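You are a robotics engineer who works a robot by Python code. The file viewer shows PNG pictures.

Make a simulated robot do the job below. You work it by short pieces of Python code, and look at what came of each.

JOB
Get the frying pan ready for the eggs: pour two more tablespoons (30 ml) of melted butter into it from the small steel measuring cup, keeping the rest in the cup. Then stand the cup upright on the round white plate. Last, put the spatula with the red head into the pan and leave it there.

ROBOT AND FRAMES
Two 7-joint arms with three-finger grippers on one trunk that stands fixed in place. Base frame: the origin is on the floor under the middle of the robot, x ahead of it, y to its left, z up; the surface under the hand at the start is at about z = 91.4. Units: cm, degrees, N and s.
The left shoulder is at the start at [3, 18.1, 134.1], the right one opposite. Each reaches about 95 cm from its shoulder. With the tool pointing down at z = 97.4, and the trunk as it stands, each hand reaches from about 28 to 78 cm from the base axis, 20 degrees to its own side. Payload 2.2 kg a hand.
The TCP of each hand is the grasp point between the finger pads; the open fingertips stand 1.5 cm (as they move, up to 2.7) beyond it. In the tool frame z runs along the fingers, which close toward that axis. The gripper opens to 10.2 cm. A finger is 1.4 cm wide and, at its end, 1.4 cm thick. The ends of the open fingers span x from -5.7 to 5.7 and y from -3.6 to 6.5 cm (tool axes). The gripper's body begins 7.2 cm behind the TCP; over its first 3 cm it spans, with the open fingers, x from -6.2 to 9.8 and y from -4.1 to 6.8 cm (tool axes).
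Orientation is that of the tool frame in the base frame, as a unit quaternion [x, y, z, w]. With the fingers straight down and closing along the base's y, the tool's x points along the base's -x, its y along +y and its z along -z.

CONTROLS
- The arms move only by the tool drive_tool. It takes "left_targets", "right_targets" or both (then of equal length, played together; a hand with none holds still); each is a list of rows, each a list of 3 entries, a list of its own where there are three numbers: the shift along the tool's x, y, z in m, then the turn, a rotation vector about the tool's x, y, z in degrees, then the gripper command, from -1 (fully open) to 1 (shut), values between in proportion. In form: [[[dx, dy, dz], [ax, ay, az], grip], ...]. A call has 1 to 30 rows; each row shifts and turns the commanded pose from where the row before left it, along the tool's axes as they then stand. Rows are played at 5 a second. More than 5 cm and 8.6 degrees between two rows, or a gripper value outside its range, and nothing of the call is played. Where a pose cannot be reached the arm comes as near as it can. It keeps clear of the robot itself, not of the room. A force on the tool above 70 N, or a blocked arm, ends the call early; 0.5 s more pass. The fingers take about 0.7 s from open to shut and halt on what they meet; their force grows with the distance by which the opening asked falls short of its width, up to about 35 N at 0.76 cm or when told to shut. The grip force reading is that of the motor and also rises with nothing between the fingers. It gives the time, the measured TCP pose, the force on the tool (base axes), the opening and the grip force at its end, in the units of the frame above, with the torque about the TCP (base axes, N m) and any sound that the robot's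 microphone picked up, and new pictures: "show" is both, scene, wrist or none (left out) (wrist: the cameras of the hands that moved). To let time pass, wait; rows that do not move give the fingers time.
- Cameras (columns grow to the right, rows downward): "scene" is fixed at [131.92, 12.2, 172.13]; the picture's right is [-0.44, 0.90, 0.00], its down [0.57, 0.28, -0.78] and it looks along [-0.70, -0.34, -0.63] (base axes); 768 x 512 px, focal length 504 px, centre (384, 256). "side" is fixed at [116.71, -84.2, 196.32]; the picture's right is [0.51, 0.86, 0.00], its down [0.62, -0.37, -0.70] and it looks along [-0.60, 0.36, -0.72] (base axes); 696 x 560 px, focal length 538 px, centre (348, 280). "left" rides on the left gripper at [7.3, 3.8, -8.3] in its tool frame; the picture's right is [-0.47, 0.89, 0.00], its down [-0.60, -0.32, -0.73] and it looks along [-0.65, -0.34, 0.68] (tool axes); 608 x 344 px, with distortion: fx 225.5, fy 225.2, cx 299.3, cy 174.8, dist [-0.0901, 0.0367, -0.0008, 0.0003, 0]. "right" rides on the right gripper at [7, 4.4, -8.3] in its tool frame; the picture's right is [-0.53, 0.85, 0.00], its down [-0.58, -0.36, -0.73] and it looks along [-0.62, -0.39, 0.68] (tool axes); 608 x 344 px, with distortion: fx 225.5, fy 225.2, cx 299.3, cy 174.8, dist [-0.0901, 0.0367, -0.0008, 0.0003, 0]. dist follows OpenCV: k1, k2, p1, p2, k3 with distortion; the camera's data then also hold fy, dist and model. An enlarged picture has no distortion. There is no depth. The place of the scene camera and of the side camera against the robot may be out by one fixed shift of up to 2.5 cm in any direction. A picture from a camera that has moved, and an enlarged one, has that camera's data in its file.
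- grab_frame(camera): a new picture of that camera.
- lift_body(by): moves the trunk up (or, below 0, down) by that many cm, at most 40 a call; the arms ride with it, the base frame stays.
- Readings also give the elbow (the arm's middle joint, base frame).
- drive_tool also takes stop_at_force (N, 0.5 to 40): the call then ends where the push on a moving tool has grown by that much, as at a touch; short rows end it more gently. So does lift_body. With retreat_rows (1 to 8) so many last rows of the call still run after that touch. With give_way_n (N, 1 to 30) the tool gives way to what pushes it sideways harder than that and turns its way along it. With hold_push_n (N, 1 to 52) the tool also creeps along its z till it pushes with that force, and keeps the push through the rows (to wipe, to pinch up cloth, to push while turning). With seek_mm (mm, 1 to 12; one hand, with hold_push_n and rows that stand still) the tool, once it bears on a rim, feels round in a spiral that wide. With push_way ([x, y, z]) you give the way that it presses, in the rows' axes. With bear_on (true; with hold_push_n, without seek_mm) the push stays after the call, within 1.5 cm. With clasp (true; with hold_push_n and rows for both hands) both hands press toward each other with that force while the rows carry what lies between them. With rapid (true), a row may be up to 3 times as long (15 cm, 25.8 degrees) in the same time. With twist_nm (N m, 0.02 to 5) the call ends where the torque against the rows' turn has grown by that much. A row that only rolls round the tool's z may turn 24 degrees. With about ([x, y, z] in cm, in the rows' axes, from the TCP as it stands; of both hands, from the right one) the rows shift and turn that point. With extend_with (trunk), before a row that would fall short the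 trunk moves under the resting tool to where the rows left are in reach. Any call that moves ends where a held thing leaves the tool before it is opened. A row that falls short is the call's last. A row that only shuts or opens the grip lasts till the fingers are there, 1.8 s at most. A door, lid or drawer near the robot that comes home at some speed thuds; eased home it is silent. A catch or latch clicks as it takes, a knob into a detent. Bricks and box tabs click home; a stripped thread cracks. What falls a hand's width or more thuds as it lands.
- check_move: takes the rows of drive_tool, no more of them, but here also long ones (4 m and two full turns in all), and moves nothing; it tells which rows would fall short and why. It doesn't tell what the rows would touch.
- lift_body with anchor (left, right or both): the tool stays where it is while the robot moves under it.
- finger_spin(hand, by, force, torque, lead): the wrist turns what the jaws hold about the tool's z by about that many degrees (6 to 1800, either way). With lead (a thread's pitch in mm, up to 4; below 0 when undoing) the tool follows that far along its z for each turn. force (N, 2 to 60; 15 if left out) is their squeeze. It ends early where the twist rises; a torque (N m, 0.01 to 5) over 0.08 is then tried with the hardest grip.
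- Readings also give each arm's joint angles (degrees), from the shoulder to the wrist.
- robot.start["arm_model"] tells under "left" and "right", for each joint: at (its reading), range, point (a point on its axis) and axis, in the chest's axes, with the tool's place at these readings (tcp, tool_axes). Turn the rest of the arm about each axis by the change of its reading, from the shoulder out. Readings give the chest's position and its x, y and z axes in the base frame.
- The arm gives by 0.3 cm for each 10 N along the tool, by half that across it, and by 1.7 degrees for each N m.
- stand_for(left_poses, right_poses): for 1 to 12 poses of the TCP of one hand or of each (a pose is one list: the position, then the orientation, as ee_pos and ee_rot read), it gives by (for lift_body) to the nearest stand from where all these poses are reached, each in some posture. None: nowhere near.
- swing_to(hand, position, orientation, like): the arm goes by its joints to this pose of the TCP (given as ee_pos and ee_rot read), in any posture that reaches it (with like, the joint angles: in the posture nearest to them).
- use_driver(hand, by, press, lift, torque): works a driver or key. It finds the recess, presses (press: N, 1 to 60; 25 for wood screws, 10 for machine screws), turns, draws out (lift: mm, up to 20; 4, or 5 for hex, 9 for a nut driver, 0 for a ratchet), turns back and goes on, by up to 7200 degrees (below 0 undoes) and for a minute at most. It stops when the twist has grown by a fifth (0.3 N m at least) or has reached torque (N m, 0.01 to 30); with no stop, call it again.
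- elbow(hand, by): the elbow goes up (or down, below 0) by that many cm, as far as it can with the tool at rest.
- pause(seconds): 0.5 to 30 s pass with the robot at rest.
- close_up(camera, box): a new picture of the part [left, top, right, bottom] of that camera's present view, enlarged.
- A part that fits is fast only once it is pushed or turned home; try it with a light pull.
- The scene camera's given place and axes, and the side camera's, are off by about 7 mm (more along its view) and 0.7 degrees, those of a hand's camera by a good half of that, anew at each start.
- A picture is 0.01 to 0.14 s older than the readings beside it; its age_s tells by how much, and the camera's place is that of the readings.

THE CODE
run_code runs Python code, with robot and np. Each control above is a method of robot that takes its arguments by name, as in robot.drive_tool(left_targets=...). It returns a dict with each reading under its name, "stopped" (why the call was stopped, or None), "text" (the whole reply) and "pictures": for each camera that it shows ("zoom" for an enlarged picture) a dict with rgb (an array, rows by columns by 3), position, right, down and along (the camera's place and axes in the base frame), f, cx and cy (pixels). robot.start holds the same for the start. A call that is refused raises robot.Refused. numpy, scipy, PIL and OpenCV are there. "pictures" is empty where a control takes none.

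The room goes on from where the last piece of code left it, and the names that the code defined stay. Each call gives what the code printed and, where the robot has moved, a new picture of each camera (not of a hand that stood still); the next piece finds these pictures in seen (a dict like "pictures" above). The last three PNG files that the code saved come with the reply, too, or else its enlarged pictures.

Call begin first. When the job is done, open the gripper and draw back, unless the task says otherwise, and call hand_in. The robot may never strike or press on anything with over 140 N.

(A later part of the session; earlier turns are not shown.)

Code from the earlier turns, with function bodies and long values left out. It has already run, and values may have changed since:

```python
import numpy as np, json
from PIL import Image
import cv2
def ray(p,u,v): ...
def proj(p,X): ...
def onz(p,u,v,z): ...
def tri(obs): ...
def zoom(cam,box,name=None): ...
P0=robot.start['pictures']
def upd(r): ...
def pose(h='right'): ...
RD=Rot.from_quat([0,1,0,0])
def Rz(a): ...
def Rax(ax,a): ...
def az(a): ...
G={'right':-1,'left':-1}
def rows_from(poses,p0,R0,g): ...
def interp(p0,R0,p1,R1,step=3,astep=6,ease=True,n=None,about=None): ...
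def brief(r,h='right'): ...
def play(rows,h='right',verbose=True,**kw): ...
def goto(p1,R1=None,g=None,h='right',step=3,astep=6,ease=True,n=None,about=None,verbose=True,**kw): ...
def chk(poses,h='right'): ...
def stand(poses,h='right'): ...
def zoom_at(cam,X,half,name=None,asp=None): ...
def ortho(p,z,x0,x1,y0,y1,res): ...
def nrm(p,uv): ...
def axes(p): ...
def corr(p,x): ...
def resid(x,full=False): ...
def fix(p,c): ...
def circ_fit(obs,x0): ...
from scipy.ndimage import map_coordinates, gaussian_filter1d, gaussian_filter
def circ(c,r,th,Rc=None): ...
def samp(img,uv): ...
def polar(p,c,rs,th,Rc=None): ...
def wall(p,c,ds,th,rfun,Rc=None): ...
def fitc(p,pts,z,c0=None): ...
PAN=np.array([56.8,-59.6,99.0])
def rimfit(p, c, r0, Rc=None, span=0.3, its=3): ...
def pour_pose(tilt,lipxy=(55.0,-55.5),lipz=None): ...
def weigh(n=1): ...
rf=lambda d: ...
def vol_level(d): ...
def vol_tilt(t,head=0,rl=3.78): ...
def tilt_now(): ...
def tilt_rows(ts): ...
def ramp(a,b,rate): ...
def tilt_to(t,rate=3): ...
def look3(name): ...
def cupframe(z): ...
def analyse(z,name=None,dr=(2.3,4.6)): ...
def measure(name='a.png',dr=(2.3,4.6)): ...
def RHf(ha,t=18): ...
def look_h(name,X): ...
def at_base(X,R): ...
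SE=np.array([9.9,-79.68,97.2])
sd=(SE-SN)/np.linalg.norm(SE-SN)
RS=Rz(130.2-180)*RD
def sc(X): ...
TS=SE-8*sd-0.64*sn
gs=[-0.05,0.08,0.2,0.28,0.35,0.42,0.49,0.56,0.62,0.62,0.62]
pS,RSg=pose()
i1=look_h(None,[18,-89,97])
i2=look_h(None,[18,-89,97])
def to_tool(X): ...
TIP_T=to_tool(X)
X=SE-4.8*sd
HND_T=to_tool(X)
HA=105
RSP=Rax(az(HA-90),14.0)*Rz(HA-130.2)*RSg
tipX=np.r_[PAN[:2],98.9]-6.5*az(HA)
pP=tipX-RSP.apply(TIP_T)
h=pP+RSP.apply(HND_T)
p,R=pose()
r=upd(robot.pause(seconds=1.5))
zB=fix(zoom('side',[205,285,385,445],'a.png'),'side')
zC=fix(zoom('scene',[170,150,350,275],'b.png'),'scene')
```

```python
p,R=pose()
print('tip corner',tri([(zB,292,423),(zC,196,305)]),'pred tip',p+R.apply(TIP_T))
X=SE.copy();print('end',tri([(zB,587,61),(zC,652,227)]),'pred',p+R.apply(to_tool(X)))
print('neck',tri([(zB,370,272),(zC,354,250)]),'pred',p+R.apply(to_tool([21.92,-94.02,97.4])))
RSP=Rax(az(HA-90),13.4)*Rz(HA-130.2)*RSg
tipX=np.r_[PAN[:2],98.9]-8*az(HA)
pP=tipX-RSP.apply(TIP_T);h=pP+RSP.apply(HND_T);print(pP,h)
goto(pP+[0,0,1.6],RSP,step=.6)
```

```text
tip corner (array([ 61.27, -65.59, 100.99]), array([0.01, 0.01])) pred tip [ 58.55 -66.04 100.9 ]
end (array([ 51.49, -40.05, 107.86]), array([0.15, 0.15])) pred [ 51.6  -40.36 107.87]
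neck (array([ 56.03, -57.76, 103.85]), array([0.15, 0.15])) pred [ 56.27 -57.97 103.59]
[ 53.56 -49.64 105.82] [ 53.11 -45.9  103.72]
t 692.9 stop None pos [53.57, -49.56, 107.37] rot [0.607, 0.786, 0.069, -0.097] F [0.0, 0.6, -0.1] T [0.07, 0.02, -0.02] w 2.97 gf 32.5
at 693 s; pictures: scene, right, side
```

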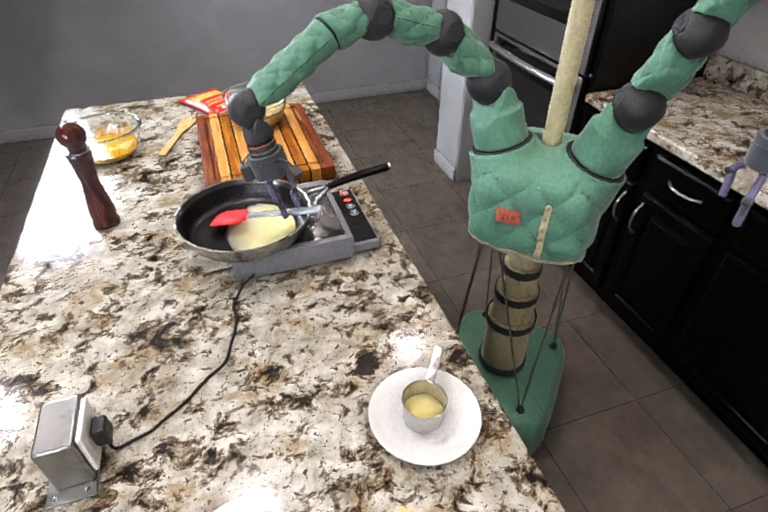

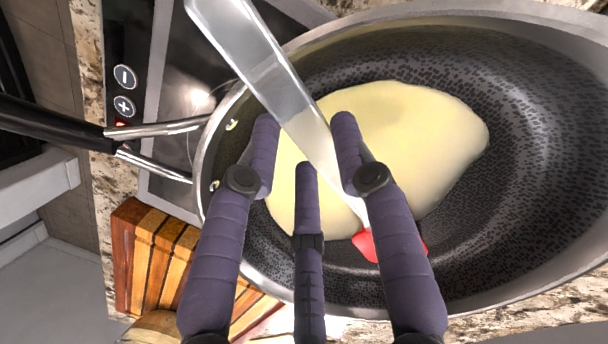

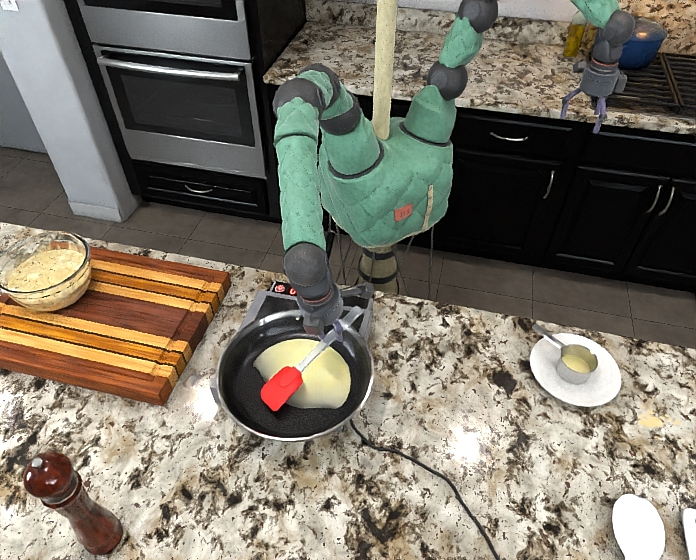

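```python
r=goto(pP+[0,0,-0.5],RSP,n=26,ease=False,stop_at_force=2.2)
r=upd(robot.pause(seconds=3));brief(r);print(r['right_mean force'])
p,R=pose();print(p+R.apply(TIP_T),p+R.apply(HND_T))
zB=fix(zoom('side',[205,285,385,445],'a.png'),'side');zC=fix(zoom('scene',[170,150,350,275],'b.png'),'scene')
```

```text
STOPPED stopped in row 21 (right hand): the force on the tool changed by as much as was asked; the commanded pose now lies on the row's line, as far along as the tool got
t 697.6 stop stopped in row 21 (right hand): the force on the tool changed by as much as was asked; the commanded pose now lies on the row's line, as far along as the tool got pos [53.52, -49.58, 106.01] rot [0.605, 0.787, 0.069, -0.099] F [1.1, 0.2, 0.5] T [0.09, 0.05, -0.02] w 2.97 gf 32.4
t 700.6 stop None pos [53.51, -49.58, 106.01] rot [0.606, 0.786, 0.068, -0.097] F [0.1, 1.7, -0.6] T [0.04, -0.03, 0.0] w 2.97 gf 32.2
[0.16, -0.02, -0.05]
[ 58.82 -67.26  99.08] [ 53.04 -45.84 103.92]
at 701 s; pictures: scene, right, side, a.png, b.png
```

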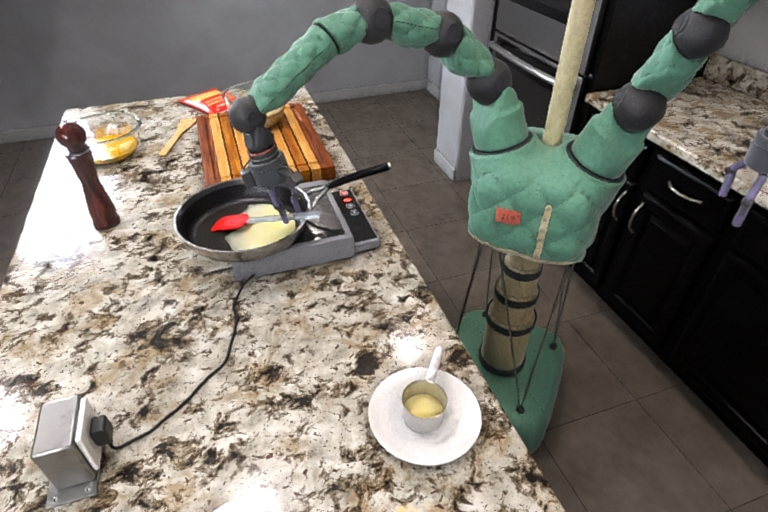

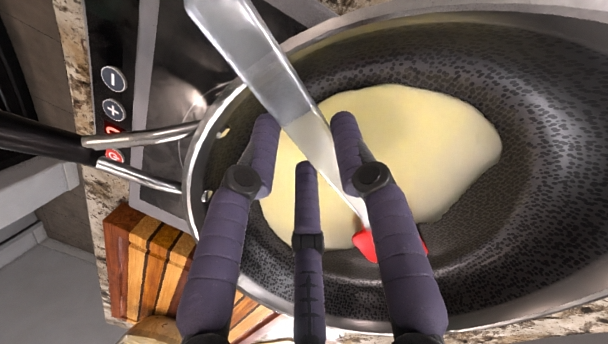

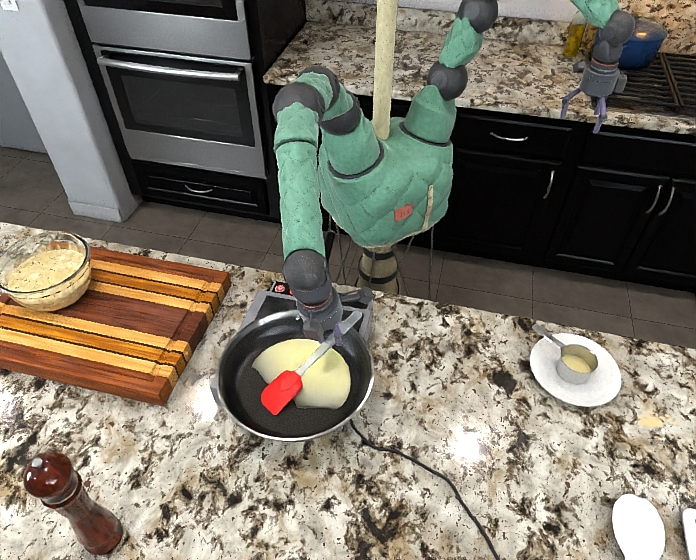

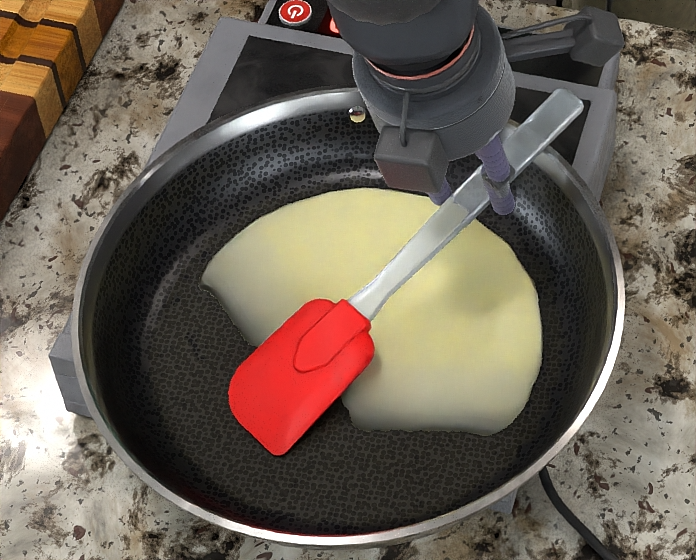

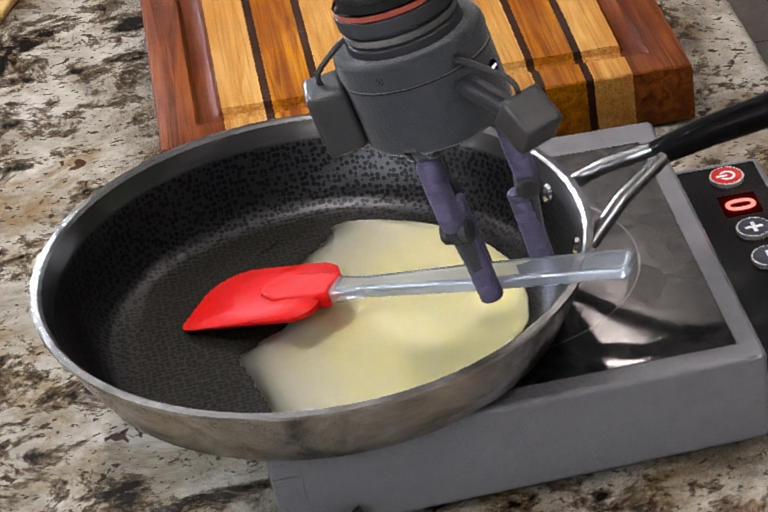

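```python
r=play([[[0,0,0],[0,0,0],g] for g in (0.46,0.38,0.3,0.22,0.14,0.1,0.1,0.1)]);G['right']=0.1
r=upd(robot.pause(seconds=1.5));brief(r)
p,R=pose();zt=R.apply([0,0,1])
goto(p-5*zt,R,step=.8,stop_at_force=4)
goto(p-5*zt+[0,0,10],R,step=2.5)
goto([38,-42,130],Rz(0)*RD,g=-1,step=3)
r=upd(robot.pause(seconds=3))
zB=fix(zoom('side',[205,285,385,445],'a.png'),'side');zC=fix(zoom('scene',[170,150,350,275],'b.png'),'scene')
```

```text
t 703.4 stop None pos [53.49, -49.53, 106.03] rot [0.606, 0.787, 0.071, -0.096] F [-0.2, 0.4, 0.0] T [0.01, -0.01, -0.04] w 4.37 gf 0.2
t 704.9 stop None pos [53.48, -49.54, 106.03] rot [0.606, 0.787, 0.071, -0.096] F [0.2, 0.7, -0.1] T [0.01, 0.0, 0.0] w 4.37 gf 0.0
t 707.7 stop None pos [53.92, -50.6, 110.75] rot [0.606, 0.787, 0.071, -0.096] F [-0.2, -0.4, -0.9] T [-0.02, 0.03, 0.0] w 4.37 gf 0.0
t 709.5 stop None pos [53.82, -50.72, 121.03] rot [0.606, 0.787, 0.071, -0.096] F [0.0, -0.2, -0.6] T [-0.04, -0.03, 0.05] w 4.37 gf 0.0
t 714.5 stop None pos [38.19, -41.97, 129.9] rot [0.001, 1.0, 0.0, -0.002] F [-0.7, -0.3, 0.1] T [0.05, 0.01, -0.03] w 9.98 gf 0.1
at 717 s; pictures: scene, right, side, a.png, b.png
```

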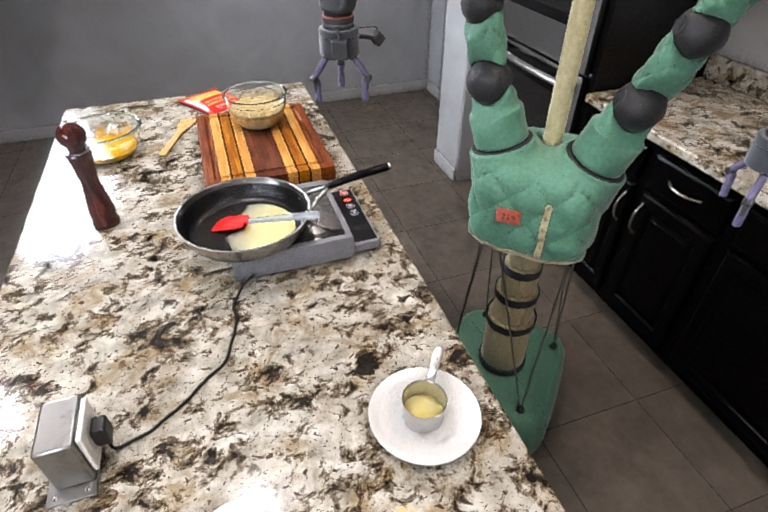

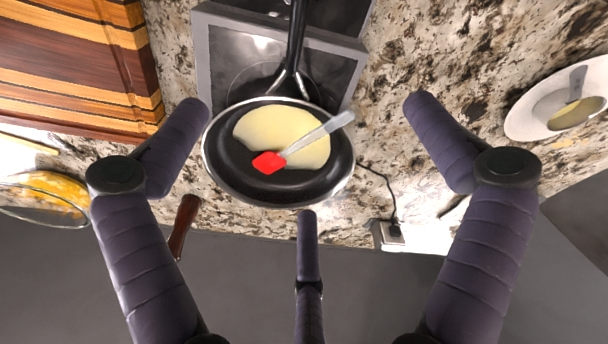

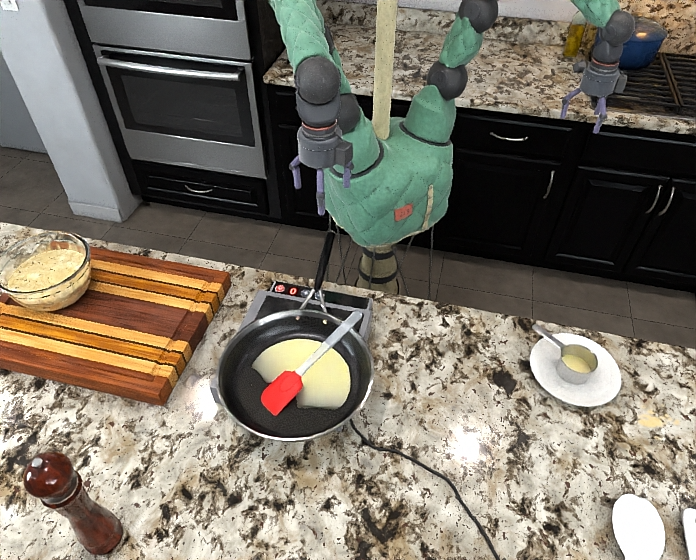

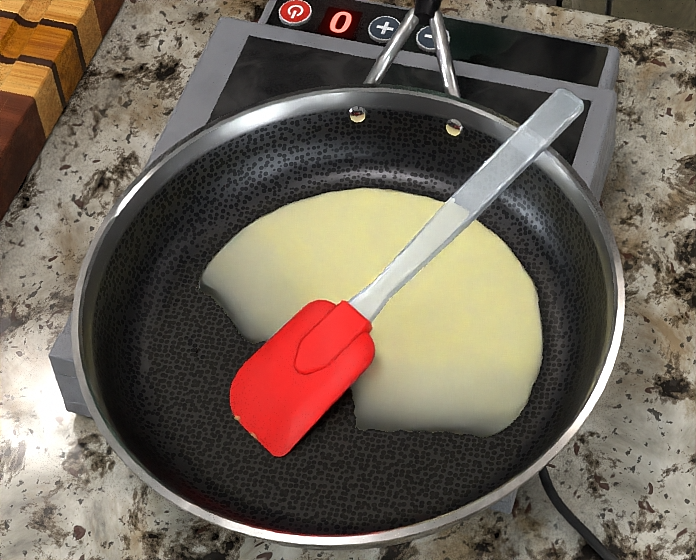

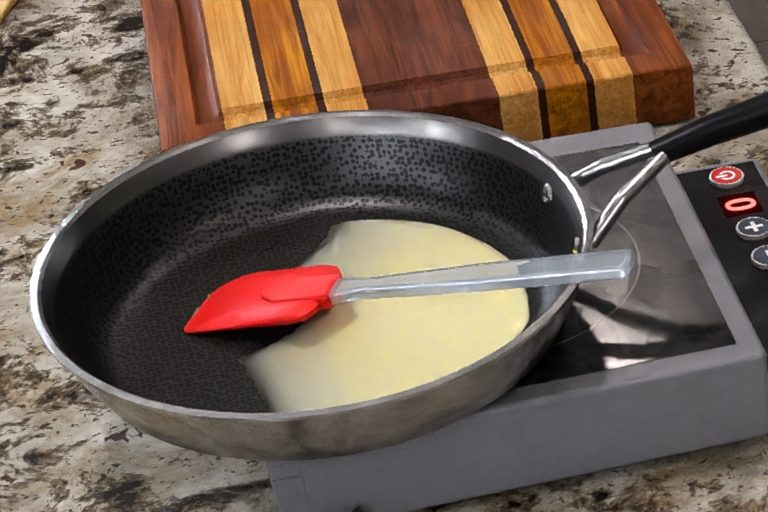

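```python
upd(robot.pause(seconds=10))
zB2=zoom('side',[205,285,385,445])
def redc(im):
    m=(im[...,0]>170)&(im[...,1]<70)&(im[...,2]<80);m[:150]=False;return np.argwhere(m).mean(0)
print(redc(zB['rgb']),redc(zB2['rgb']))
out=[]
for c in ('side','scene'):
    a=robot.grab_frame(camera=c)['pictures'][c]['rgb'].astype(float);b=P0[c]['rgb'].astype(float)
    d=np.abs(gaussian_filter(a,(1,1,0))-gaussian_filter(b,(1,1,0))).max(2)
    out.append(cv2.resize(np.clip(d*3,0,255).astype(np.uint8),(768,560)))
Image.fromarray(np.hstack(out)).save('a.png')
zoom('side',[515,310,640,420],'b.png');zoom('scene',[300,230,480,370],'c.png');
```

```text
[372.74 300.77] [372.78 300.77]
at 727 s; pictures: scene, side, a.png, b.png, c.png
```

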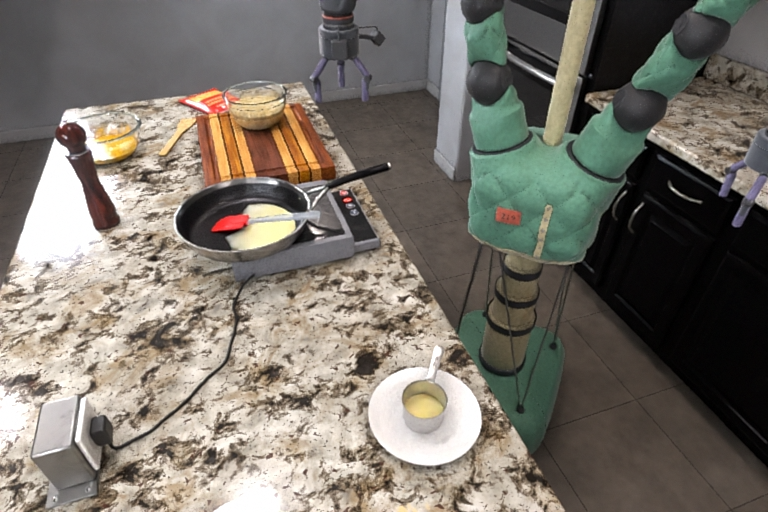

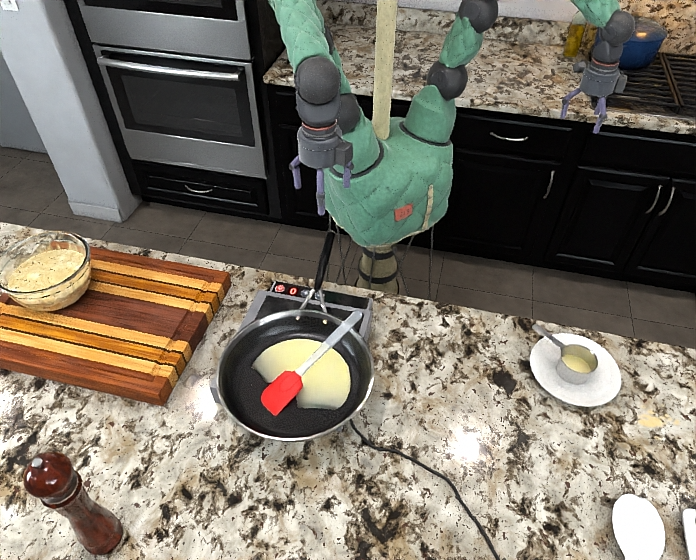

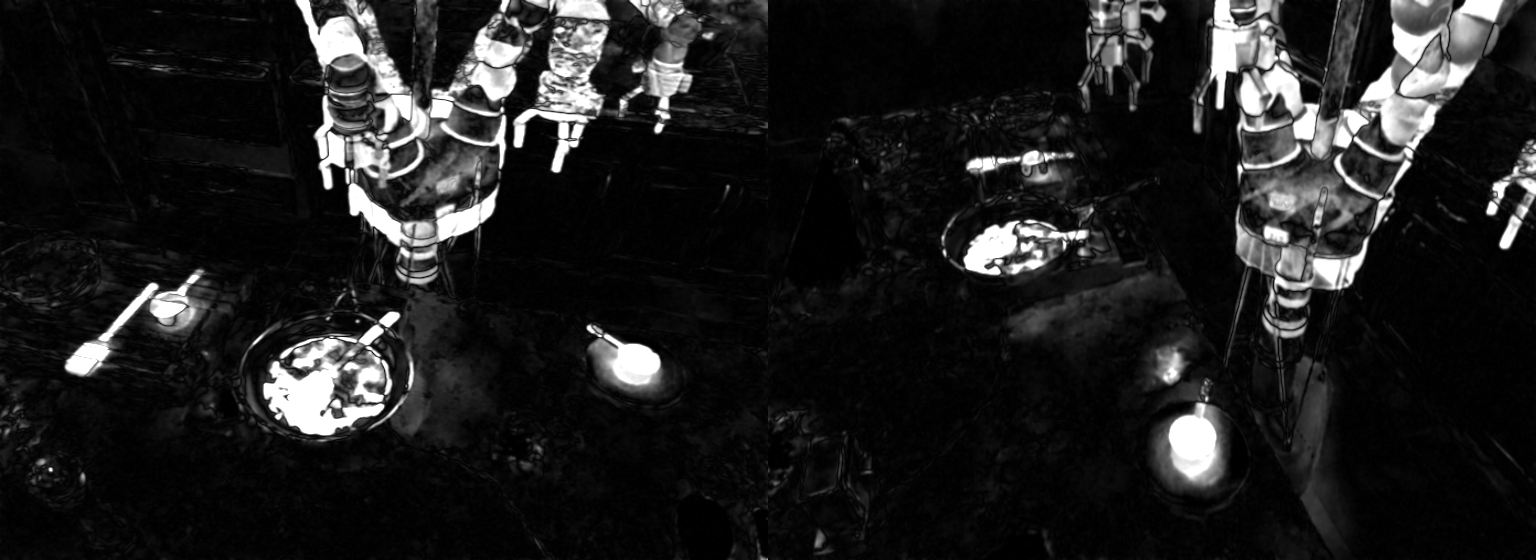

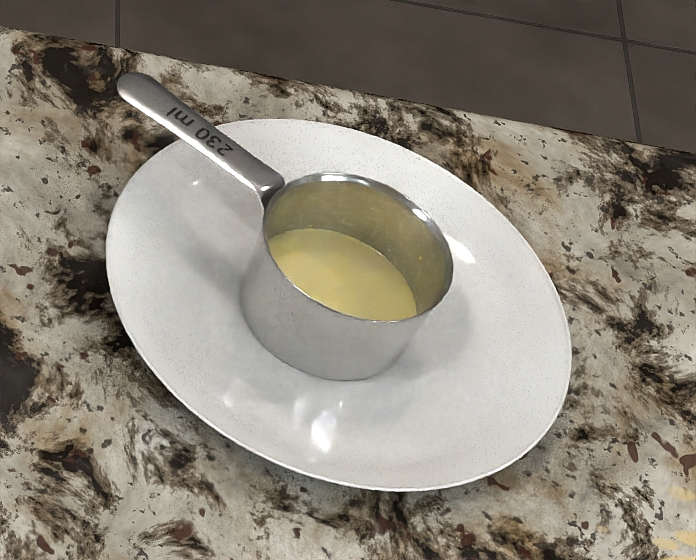

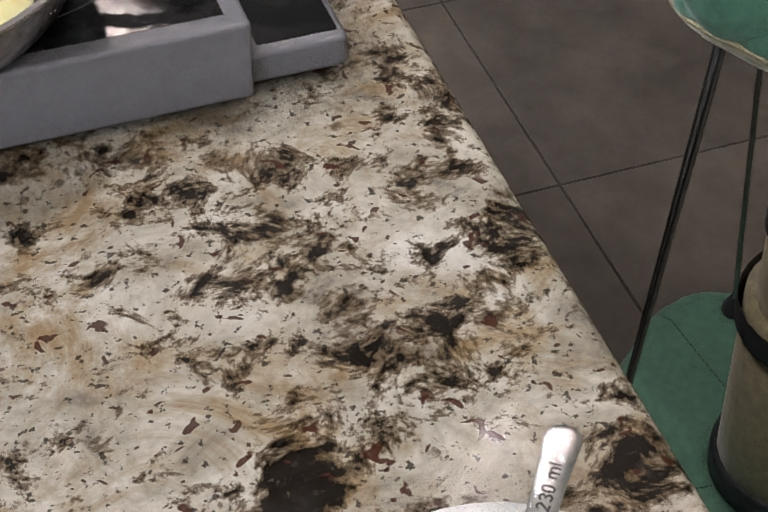

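Request:
hand_in()

```text
Handed in.
```

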